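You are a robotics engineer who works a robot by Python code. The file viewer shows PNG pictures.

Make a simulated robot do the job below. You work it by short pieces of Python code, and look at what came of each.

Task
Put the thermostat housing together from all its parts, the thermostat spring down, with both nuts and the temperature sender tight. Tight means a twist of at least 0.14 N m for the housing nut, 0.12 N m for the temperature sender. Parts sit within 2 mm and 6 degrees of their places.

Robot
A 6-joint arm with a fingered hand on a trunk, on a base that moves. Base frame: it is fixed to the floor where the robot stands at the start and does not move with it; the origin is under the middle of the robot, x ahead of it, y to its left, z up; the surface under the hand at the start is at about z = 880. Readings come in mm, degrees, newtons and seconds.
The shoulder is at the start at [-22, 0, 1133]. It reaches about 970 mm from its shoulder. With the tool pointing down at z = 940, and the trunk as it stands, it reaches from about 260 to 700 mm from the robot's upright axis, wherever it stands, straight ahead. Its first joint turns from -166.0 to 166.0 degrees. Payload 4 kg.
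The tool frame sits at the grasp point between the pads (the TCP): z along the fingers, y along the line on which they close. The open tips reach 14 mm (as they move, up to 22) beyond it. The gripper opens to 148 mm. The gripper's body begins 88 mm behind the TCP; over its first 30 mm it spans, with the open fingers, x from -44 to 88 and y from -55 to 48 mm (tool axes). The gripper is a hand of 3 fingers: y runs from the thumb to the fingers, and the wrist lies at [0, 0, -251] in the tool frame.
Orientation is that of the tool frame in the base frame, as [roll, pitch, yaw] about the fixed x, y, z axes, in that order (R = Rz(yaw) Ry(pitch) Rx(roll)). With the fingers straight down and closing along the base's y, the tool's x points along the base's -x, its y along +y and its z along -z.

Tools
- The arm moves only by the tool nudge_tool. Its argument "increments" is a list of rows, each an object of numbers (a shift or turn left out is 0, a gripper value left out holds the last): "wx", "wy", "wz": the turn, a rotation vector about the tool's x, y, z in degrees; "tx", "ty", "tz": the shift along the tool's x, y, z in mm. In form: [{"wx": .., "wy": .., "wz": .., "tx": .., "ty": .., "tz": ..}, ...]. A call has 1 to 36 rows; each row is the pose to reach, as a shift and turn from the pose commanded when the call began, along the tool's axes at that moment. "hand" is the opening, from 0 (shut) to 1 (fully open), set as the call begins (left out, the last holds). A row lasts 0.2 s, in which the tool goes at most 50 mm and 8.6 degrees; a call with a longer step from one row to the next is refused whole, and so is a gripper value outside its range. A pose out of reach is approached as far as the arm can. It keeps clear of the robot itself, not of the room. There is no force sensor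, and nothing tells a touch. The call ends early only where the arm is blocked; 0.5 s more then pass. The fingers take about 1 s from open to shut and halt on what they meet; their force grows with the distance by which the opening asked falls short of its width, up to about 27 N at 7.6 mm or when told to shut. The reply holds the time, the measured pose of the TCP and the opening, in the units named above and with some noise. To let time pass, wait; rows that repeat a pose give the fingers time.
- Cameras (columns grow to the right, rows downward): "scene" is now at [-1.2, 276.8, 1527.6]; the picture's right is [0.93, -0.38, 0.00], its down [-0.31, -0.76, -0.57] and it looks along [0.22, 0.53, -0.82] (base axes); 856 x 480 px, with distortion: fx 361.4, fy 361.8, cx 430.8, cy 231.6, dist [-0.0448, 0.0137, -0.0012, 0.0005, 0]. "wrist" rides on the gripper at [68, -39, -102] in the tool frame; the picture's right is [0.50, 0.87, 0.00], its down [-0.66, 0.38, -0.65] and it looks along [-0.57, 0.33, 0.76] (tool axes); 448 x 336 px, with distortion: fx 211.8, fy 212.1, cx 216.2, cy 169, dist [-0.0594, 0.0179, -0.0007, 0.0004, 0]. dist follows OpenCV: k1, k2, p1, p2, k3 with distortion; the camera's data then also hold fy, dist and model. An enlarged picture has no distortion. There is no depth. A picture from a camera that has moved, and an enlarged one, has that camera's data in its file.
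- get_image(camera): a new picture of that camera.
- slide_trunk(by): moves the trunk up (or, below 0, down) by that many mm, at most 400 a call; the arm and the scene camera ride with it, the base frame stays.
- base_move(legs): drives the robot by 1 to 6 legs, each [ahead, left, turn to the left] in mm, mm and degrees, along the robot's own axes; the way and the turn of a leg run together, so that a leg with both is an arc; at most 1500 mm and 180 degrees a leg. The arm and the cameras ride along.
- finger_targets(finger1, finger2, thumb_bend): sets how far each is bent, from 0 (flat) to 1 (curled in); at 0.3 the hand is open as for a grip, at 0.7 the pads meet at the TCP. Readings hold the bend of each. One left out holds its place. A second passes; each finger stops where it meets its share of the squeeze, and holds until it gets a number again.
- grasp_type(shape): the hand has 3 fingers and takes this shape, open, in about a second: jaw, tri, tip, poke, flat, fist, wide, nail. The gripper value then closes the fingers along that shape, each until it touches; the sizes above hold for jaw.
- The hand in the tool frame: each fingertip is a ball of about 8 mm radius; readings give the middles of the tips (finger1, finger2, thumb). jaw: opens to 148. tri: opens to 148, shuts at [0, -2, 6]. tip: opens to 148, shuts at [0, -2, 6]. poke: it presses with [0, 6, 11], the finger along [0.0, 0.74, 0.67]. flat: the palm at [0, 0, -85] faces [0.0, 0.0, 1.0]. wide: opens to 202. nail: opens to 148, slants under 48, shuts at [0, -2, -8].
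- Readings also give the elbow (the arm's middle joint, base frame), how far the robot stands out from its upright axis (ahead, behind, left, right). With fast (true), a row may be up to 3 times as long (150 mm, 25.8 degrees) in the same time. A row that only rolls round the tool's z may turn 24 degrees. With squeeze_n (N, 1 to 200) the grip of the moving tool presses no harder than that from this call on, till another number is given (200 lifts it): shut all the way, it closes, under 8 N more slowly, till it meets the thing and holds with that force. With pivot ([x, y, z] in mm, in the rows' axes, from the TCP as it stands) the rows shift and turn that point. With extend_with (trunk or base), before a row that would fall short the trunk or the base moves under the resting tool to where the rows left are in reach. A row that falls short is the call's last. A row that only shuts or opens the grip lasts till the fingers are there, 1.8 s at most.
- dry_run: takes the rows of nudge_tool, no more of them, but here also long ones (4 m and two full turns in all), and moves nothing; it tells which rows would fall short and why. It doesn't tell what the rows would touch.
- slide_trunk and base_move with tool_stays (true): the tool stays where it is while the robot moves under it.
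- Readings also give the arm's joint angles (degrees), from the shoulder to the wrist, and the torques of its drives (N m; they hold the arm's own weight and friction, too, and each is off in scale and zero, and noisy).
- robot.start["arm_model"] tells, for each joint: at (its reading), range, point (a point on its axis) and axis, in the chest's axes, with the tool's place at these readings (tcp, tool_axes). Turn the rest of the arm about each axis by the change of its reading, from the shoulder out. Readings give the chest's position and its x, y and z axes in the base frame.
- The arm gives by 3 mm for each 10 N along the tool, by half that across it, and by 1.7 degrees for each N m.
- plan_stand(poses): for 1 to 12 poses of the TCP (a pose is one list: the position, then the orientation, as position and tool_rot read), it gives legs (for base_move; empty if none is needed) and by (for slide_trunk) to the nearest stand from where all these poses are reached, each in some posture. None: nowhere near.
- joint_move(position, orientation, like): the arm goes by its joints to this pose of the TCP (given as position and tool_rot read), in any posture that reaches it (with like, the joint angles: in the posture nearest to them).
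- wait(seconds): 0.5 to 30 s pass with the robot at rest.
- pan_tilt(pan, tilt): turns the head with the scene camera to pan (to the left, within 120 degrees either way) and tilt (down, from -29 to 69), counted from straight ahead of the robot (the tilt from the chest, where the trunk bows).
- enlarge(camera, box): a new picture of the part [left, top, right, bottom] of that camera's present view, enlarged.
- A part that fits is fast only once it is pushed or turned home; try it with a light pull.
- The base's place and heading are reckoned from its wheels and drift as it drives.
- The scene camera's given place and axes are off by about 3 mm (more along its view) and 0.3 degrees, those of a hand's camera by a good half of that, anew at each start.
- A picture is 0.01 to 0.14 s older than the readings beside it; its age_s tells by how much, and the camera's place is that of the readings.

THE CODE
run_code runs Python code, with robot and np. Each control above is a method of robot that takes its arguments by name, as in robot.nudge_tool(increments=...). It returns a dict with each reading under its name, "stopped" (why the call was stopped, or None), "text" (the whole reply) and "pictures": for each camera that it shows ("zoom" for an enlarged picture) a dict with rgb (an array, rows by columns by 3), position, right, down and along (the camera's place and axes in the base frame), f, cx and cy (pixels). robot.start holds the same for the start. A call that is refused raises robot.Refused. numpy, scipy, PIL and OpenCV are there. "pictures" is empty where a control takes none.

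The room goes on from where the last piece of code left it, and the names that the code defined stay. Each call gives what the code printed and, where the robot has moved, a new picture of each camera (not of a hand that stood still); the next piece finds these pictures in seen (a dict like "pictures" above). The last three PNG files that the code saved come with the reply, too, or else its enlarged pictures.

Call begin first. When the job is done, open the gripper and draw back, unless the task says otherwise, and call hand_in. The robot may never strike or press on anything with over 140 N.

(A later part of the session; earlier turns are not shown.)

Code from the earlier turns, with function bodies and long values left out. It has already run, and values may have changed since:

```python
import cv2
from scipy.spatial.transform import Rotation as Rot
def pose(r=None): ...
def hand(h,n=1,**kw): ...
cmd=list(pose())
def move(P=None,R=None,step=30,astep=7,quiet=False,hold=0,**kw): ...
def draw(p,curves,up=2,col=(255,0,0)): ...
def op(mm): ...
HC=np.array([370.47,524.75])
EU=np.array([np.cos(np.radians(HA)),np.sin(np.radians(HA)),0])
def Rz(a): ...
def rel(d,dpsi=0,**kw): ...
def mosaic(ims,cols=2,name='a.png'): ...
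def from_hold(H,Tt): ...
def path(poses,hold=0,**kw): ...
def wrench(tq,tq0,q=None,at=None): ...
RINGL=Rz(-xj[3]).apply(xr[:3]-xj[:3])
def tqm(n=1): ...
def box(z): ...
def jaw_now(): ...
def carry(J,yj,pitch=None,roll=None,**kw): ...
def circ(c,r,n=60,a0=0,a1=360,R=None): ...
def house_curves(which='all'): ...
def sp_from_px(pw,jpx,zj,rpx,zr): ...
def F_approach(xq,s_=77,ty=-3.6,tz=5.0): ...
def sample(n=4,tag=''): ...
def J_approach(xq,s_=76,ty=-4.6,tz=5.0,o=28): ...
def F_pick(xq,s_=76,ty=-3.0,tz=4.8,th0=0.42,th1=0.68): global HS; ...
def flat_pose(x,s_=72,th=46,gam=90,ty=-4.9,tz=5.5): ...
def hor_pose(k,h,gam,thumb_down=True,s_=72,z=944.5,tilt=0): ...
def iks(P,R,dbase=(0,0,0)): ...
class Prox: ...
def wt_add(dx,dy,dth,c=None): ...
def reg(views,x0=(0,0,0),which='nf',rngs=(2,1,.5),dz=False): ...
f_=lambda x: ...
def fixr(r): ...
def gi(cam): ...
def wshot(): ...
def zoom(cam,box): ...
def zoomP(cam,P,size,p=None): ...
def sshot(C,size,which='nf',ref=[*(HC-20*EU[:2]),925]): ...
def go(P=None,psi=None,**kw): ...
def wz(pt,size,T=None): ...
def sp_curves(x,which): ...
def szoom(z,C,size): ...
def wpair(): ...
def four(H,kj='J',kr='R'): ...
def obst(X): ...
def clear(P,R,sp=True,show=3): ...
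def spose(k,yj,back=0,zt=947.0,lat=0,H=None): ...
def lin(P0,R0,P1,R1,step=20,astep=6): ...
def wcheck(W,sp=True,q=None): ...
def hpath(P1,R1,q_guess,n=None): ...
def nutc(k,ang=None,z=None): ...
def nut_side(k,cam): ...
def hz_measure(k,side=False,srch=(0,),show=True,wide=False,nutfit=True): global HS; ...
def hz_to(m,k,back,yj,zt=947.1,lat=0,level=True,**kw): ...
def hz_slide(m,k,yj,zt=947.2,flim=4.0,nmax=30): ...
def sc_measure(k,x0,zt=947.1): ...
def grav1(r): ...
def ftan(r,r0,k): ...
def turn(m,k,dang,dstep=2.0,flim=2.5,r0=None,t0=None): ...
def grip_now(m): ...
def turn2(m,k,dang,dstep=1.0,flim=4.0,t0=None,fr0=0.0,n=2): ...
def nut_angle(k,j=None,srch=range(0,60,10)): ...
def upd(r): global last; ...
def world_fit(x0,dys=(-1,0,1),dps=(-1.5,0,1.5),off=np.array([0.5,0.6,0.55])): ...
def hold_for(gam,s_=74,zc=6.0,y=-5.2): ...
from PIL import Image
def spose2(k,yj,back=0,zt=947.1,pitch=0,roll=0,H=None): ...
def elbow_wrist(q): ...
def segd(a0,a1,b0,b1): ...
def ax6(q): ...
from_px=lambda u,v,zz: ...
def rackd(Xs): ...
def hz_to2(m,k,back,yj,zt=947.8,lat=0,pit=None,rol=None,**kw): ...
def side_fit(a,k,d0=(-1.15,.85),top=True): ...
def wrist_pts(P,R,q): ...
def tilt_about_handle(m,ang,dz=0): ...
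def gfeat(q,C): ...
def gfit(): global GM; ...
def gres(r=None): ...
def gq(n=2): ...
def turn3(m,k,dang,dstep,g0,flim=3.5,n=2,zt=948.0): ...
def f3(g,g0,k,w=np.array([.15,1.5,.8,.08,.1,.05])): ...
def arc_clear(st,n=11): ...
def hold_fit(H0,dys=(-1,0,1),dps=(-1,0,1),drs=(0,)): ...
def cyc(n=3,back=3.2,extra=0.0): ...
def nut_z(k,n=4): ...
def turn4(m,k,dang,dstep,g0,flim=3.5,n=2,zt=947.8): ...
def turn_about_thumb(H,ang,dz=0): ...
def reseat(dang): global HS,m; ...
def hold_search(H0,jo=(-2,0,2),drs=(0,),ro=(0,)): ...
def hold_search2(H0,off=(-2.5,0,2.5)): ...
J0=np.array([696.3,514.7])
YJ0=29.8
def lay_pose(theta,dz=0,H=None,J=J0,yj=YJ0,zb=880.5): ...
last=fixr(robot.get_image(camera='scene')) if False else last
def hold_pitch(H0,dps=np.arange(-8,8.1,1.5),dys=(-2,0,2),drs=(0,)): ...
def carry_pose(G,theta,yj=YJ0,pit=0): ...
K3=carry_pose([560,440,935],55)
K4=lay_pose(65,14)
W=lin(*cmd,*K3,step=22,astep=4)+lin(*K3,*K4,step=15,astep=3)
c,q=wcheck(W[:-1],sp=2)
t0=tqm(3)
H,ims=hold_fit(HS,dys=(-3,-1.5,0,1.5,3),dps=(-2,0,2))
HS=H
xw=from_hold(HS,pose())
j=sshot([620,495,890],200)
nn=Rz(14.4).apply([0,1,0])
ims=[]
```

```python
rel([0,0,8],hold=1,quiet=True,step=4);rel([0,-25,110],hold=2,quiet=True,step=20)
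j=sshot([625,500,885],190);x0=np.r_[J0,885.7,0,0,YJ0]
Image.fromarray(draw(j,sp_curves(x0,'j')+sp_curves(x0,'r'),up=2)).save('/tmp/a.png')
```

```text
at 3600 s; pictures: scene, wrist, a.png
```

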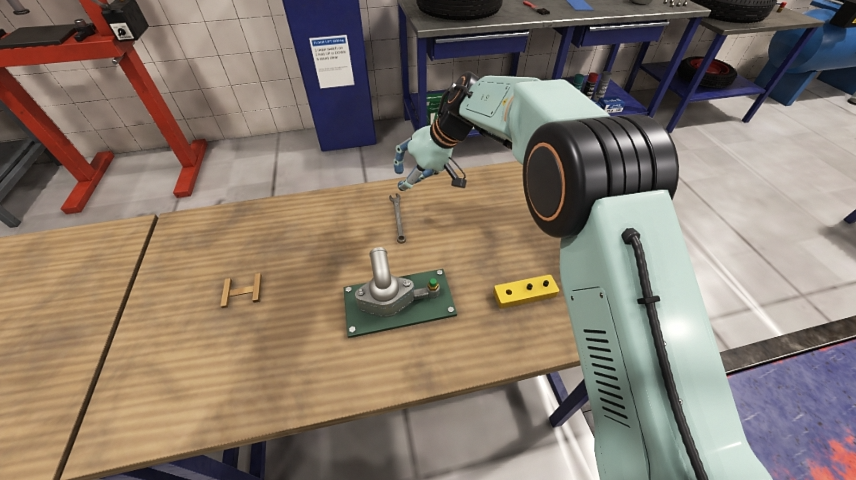

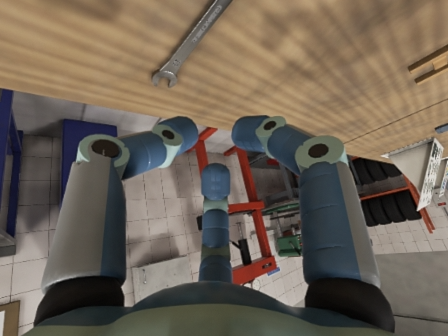

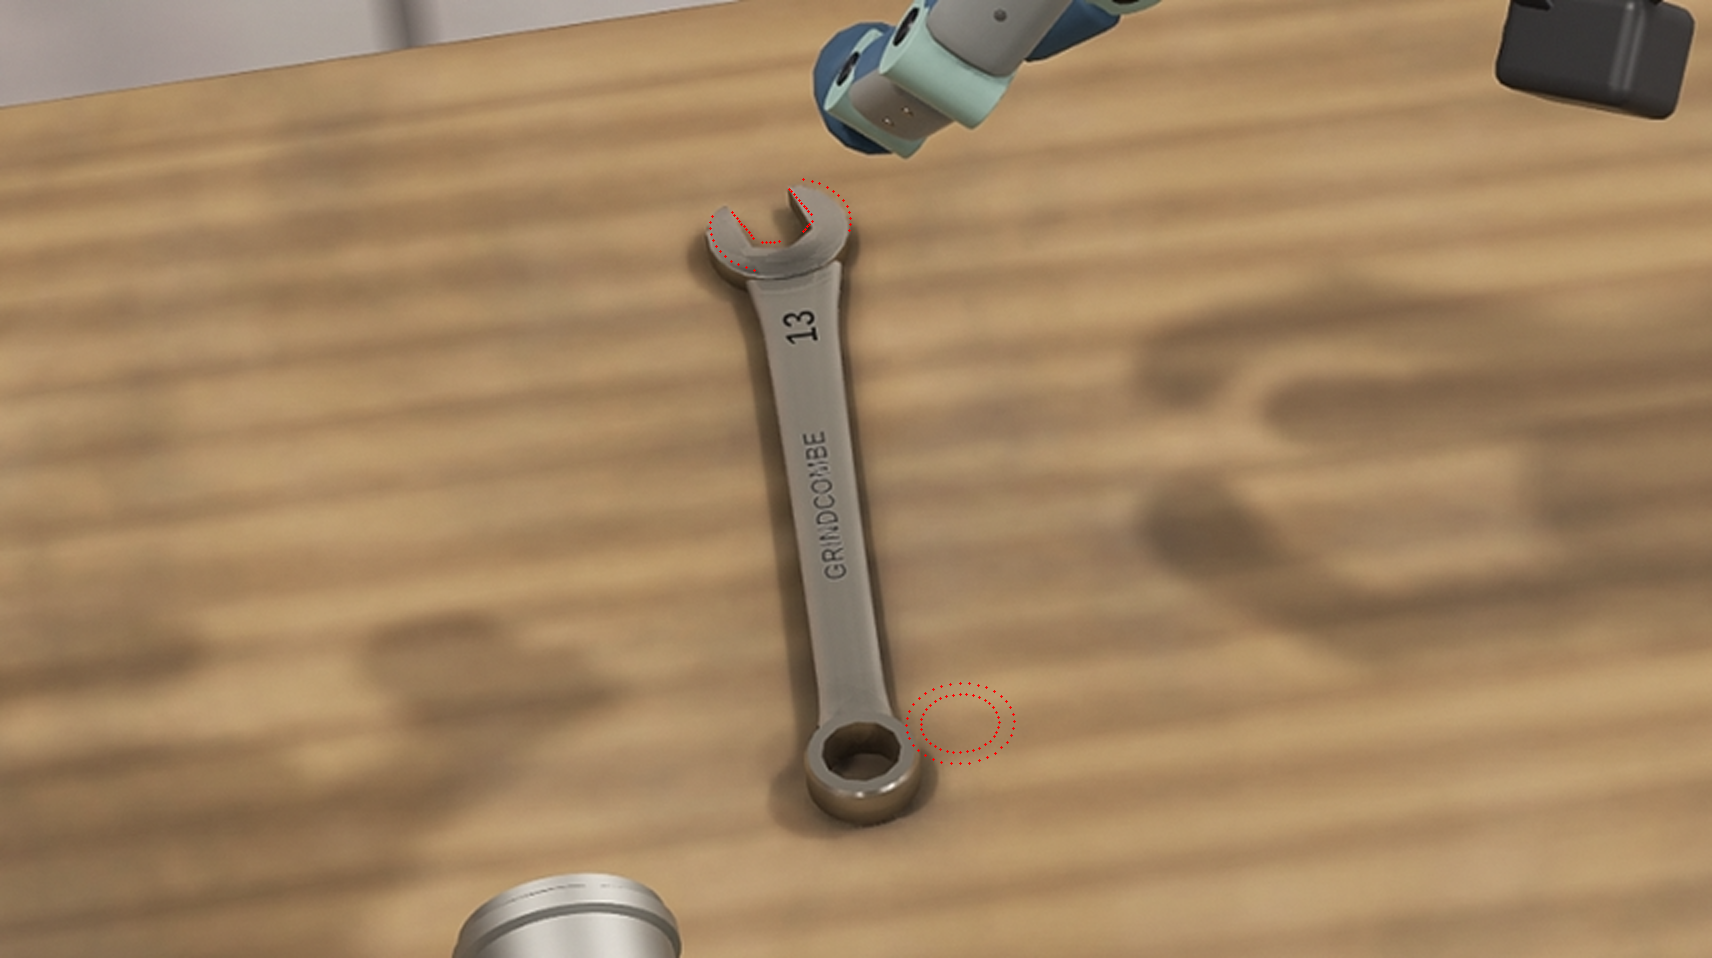

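```python
P1=np.array([520,330,1090.]);W=lin(*cmd,P1,cmd[1],step=25);c,q=wcheck(W,sp=False);assert c>40
path(W,hold=2);hand(1.0,n=6,squeeze_n=200);print(last['opening'],last['position'],last['joint angles'])
upd(robot.wait(seconds=3))
j=sshot([*(HC-20*EU[:2]),930],150);Image.fromarray(draw(j,[],up=2)).save('/tmp/a.png')
Image.fromarray(robot.start['pictures']['scene']['rgb']).resize((1712,960)).save('/tmp/b.png')
aA,imA=nut_angle('A');aB,imB=nut_angle('B');nut_z('A',2);nut_z('B',2)
js=sshot([387.87,428.69,922],50);mosaic([imB,imA,cv2.resize(js['rgb'],None,fx=2,fy=2)[140:820,400:1310]],name='/tmp/c.png')
```

```text
worst (129.7, 'thumb', 'bench', [601.0, 460.0, 1029.0]) q min [  -8.   25.    0.   65. -145.  -56.   50.] max [   5.   43.    0.   86. -141.  -51.   65.] min TCP x 520.0
146.8 [519.83, 328.97, 1091.6] [5.1, 24.9, 0.0, 86.3, -140.6, -55.8, 50.1]
nut A [(np.float64(29.7), np.float64(7.6)), (np.float64(29.7), np.float64(7.5)), (np.float64(28.7), np.float64(7.1)), (np.float64(28.7), np.float64(6.9)), (np.float64(27.7), np.float64(7.6))]
nut B [(np.float64(28.6), np.float64(47.9)), (np.float64(28.6), np.float64(47.9)), (np.float64(28.6), np.float64(47.9)), (np.float64(28.6), np.float64(47.6)), (np.float64(27.6), np.float64(47.6))]
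A [[7.41, 946.77], [7.55, 946.75]]
B [[48.34, 946.67], [48.34, 946.7]]
at 3607 s; pictures: scene, wrist, a.png, b.png, c.png
```

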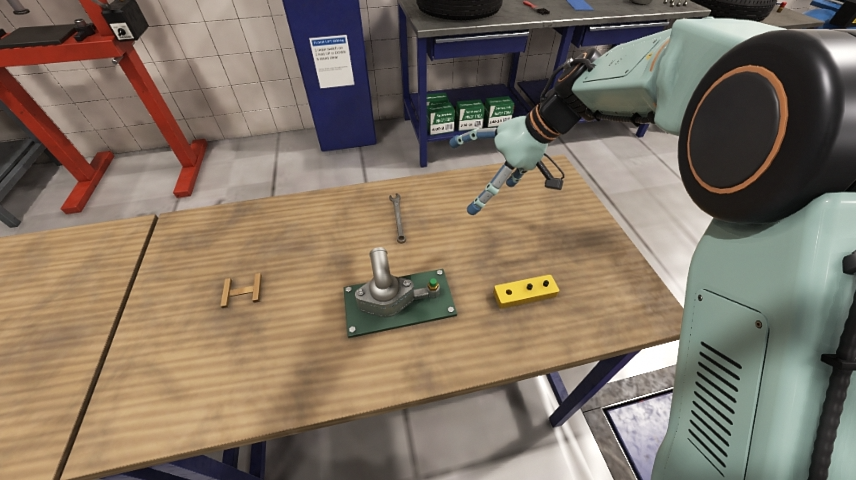

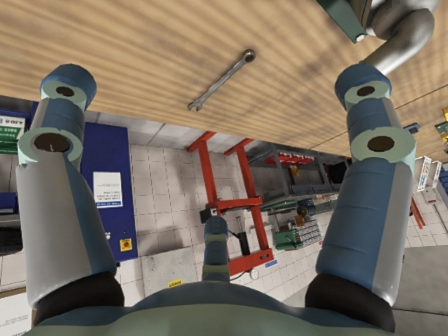

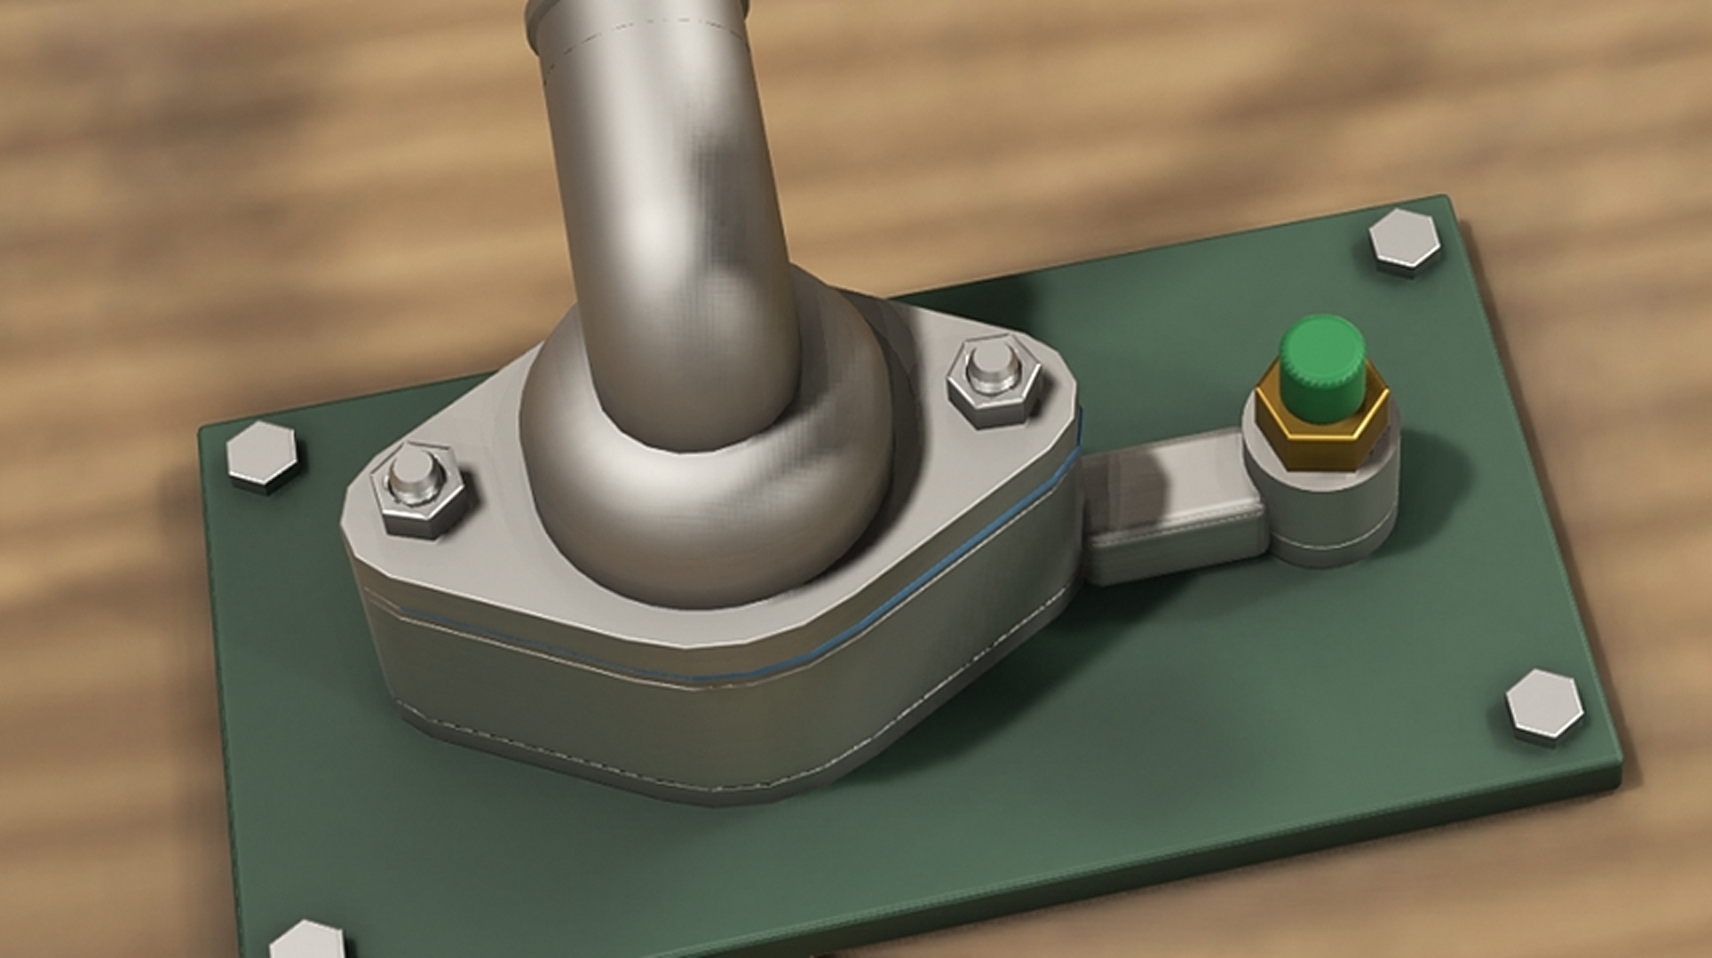

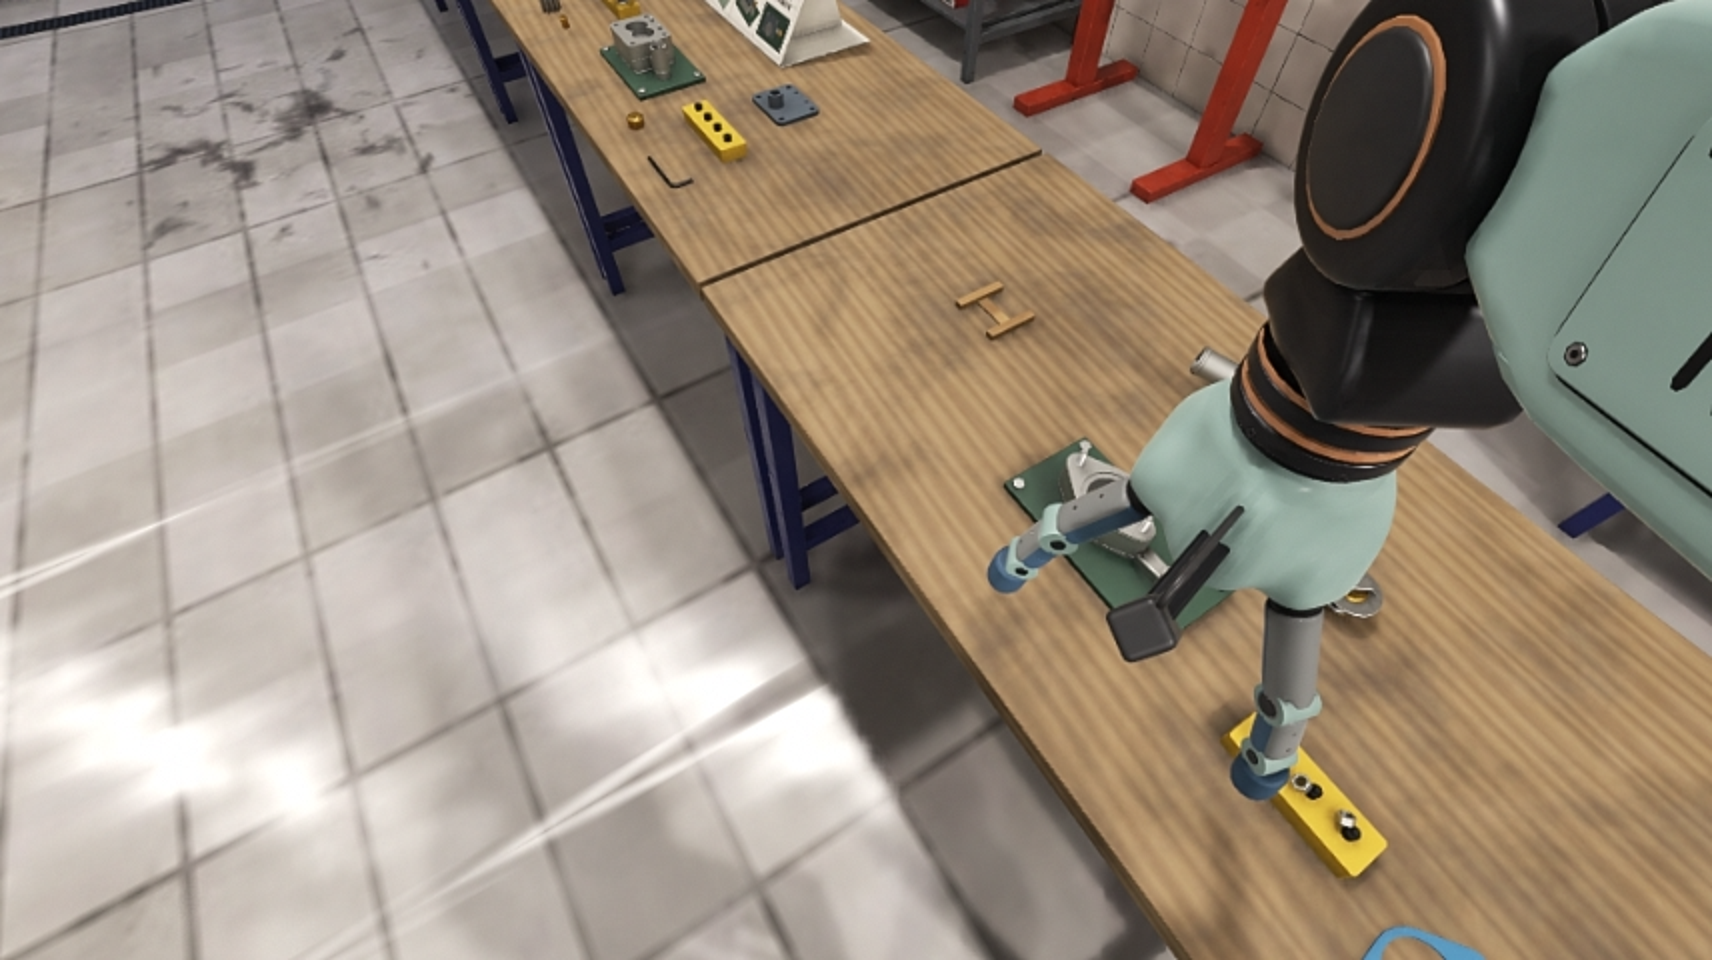

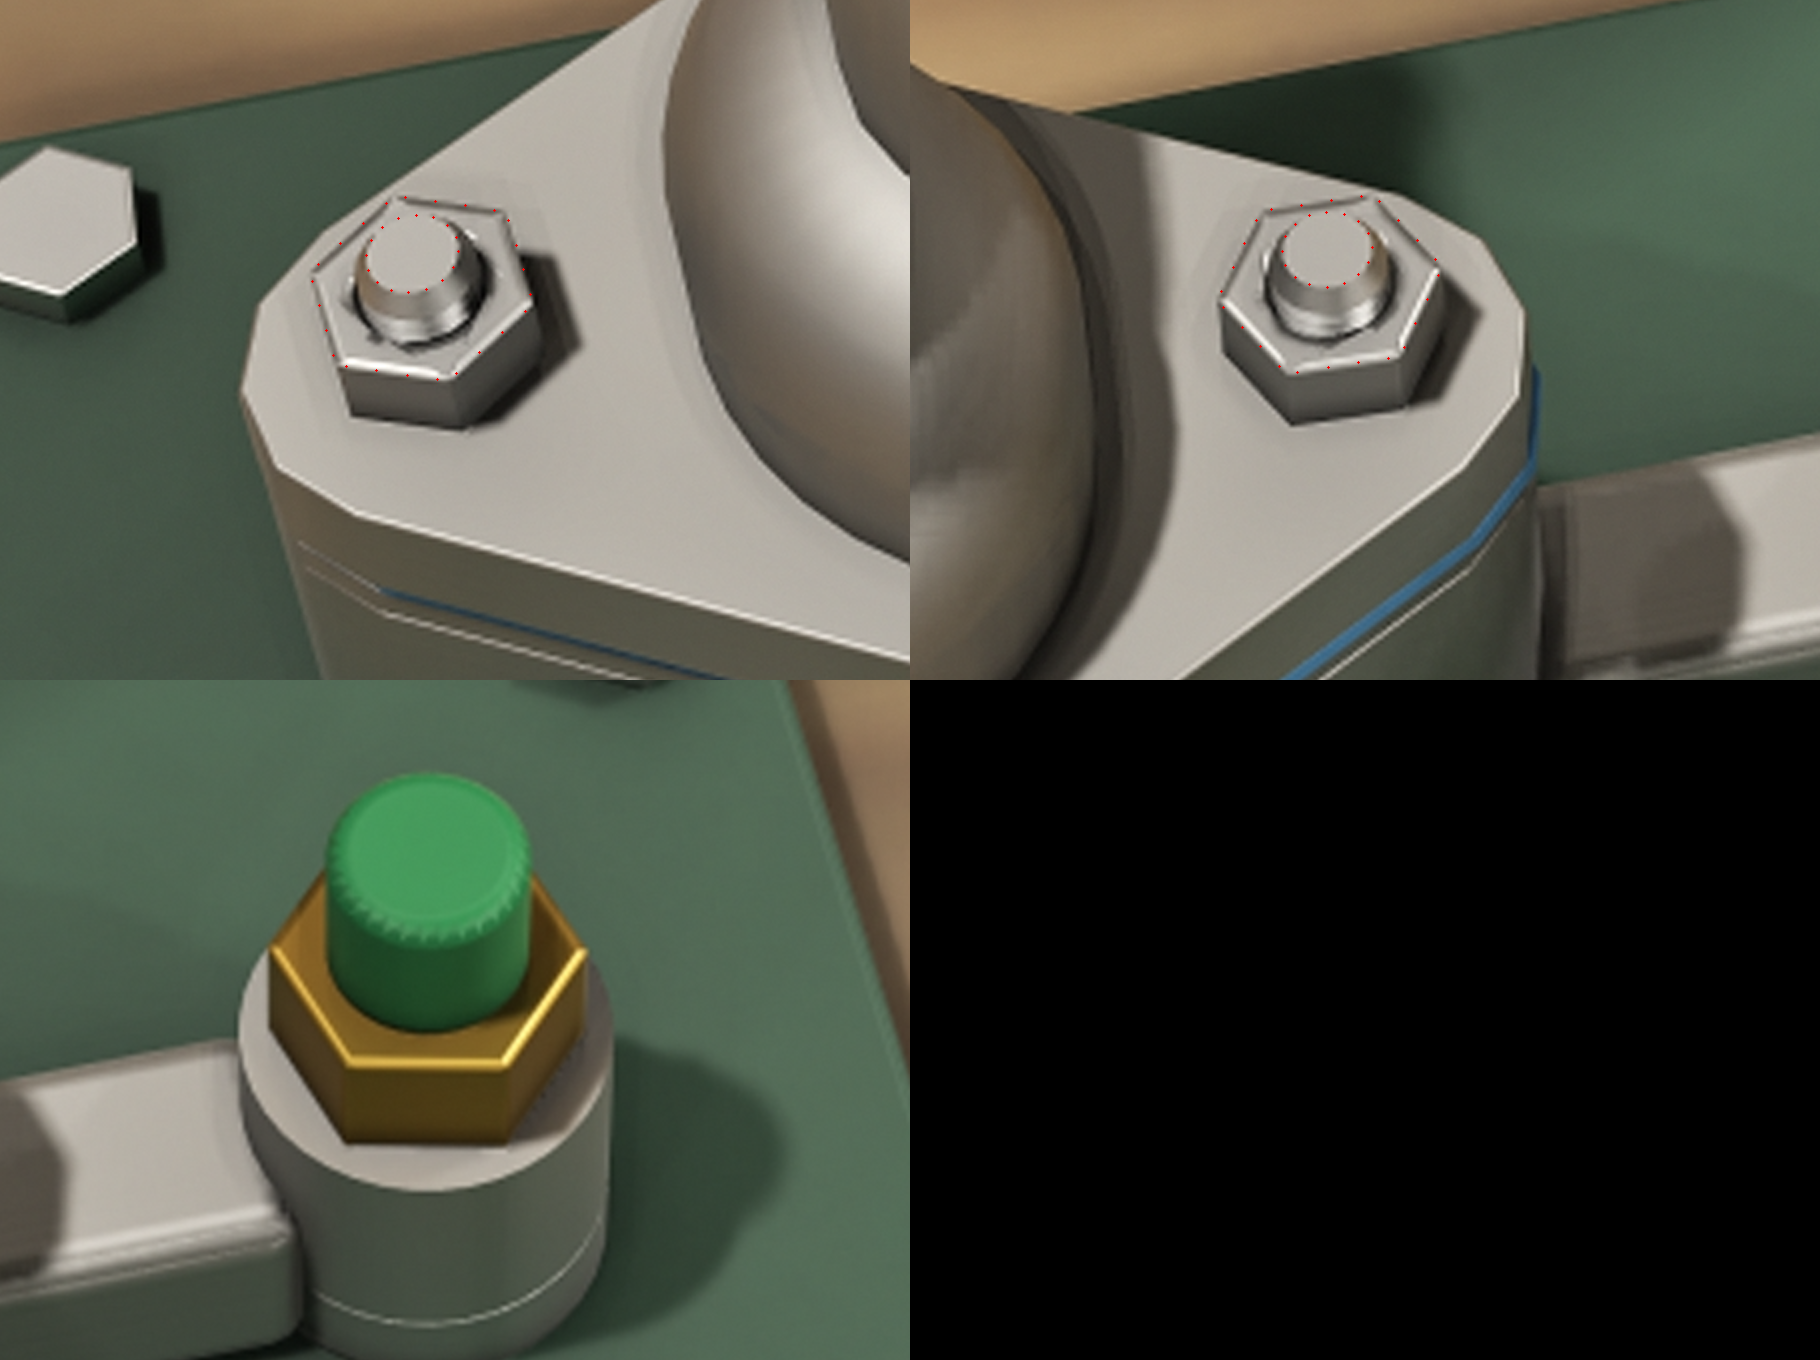

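Request:
hand_in()

```text
Handed in.
```

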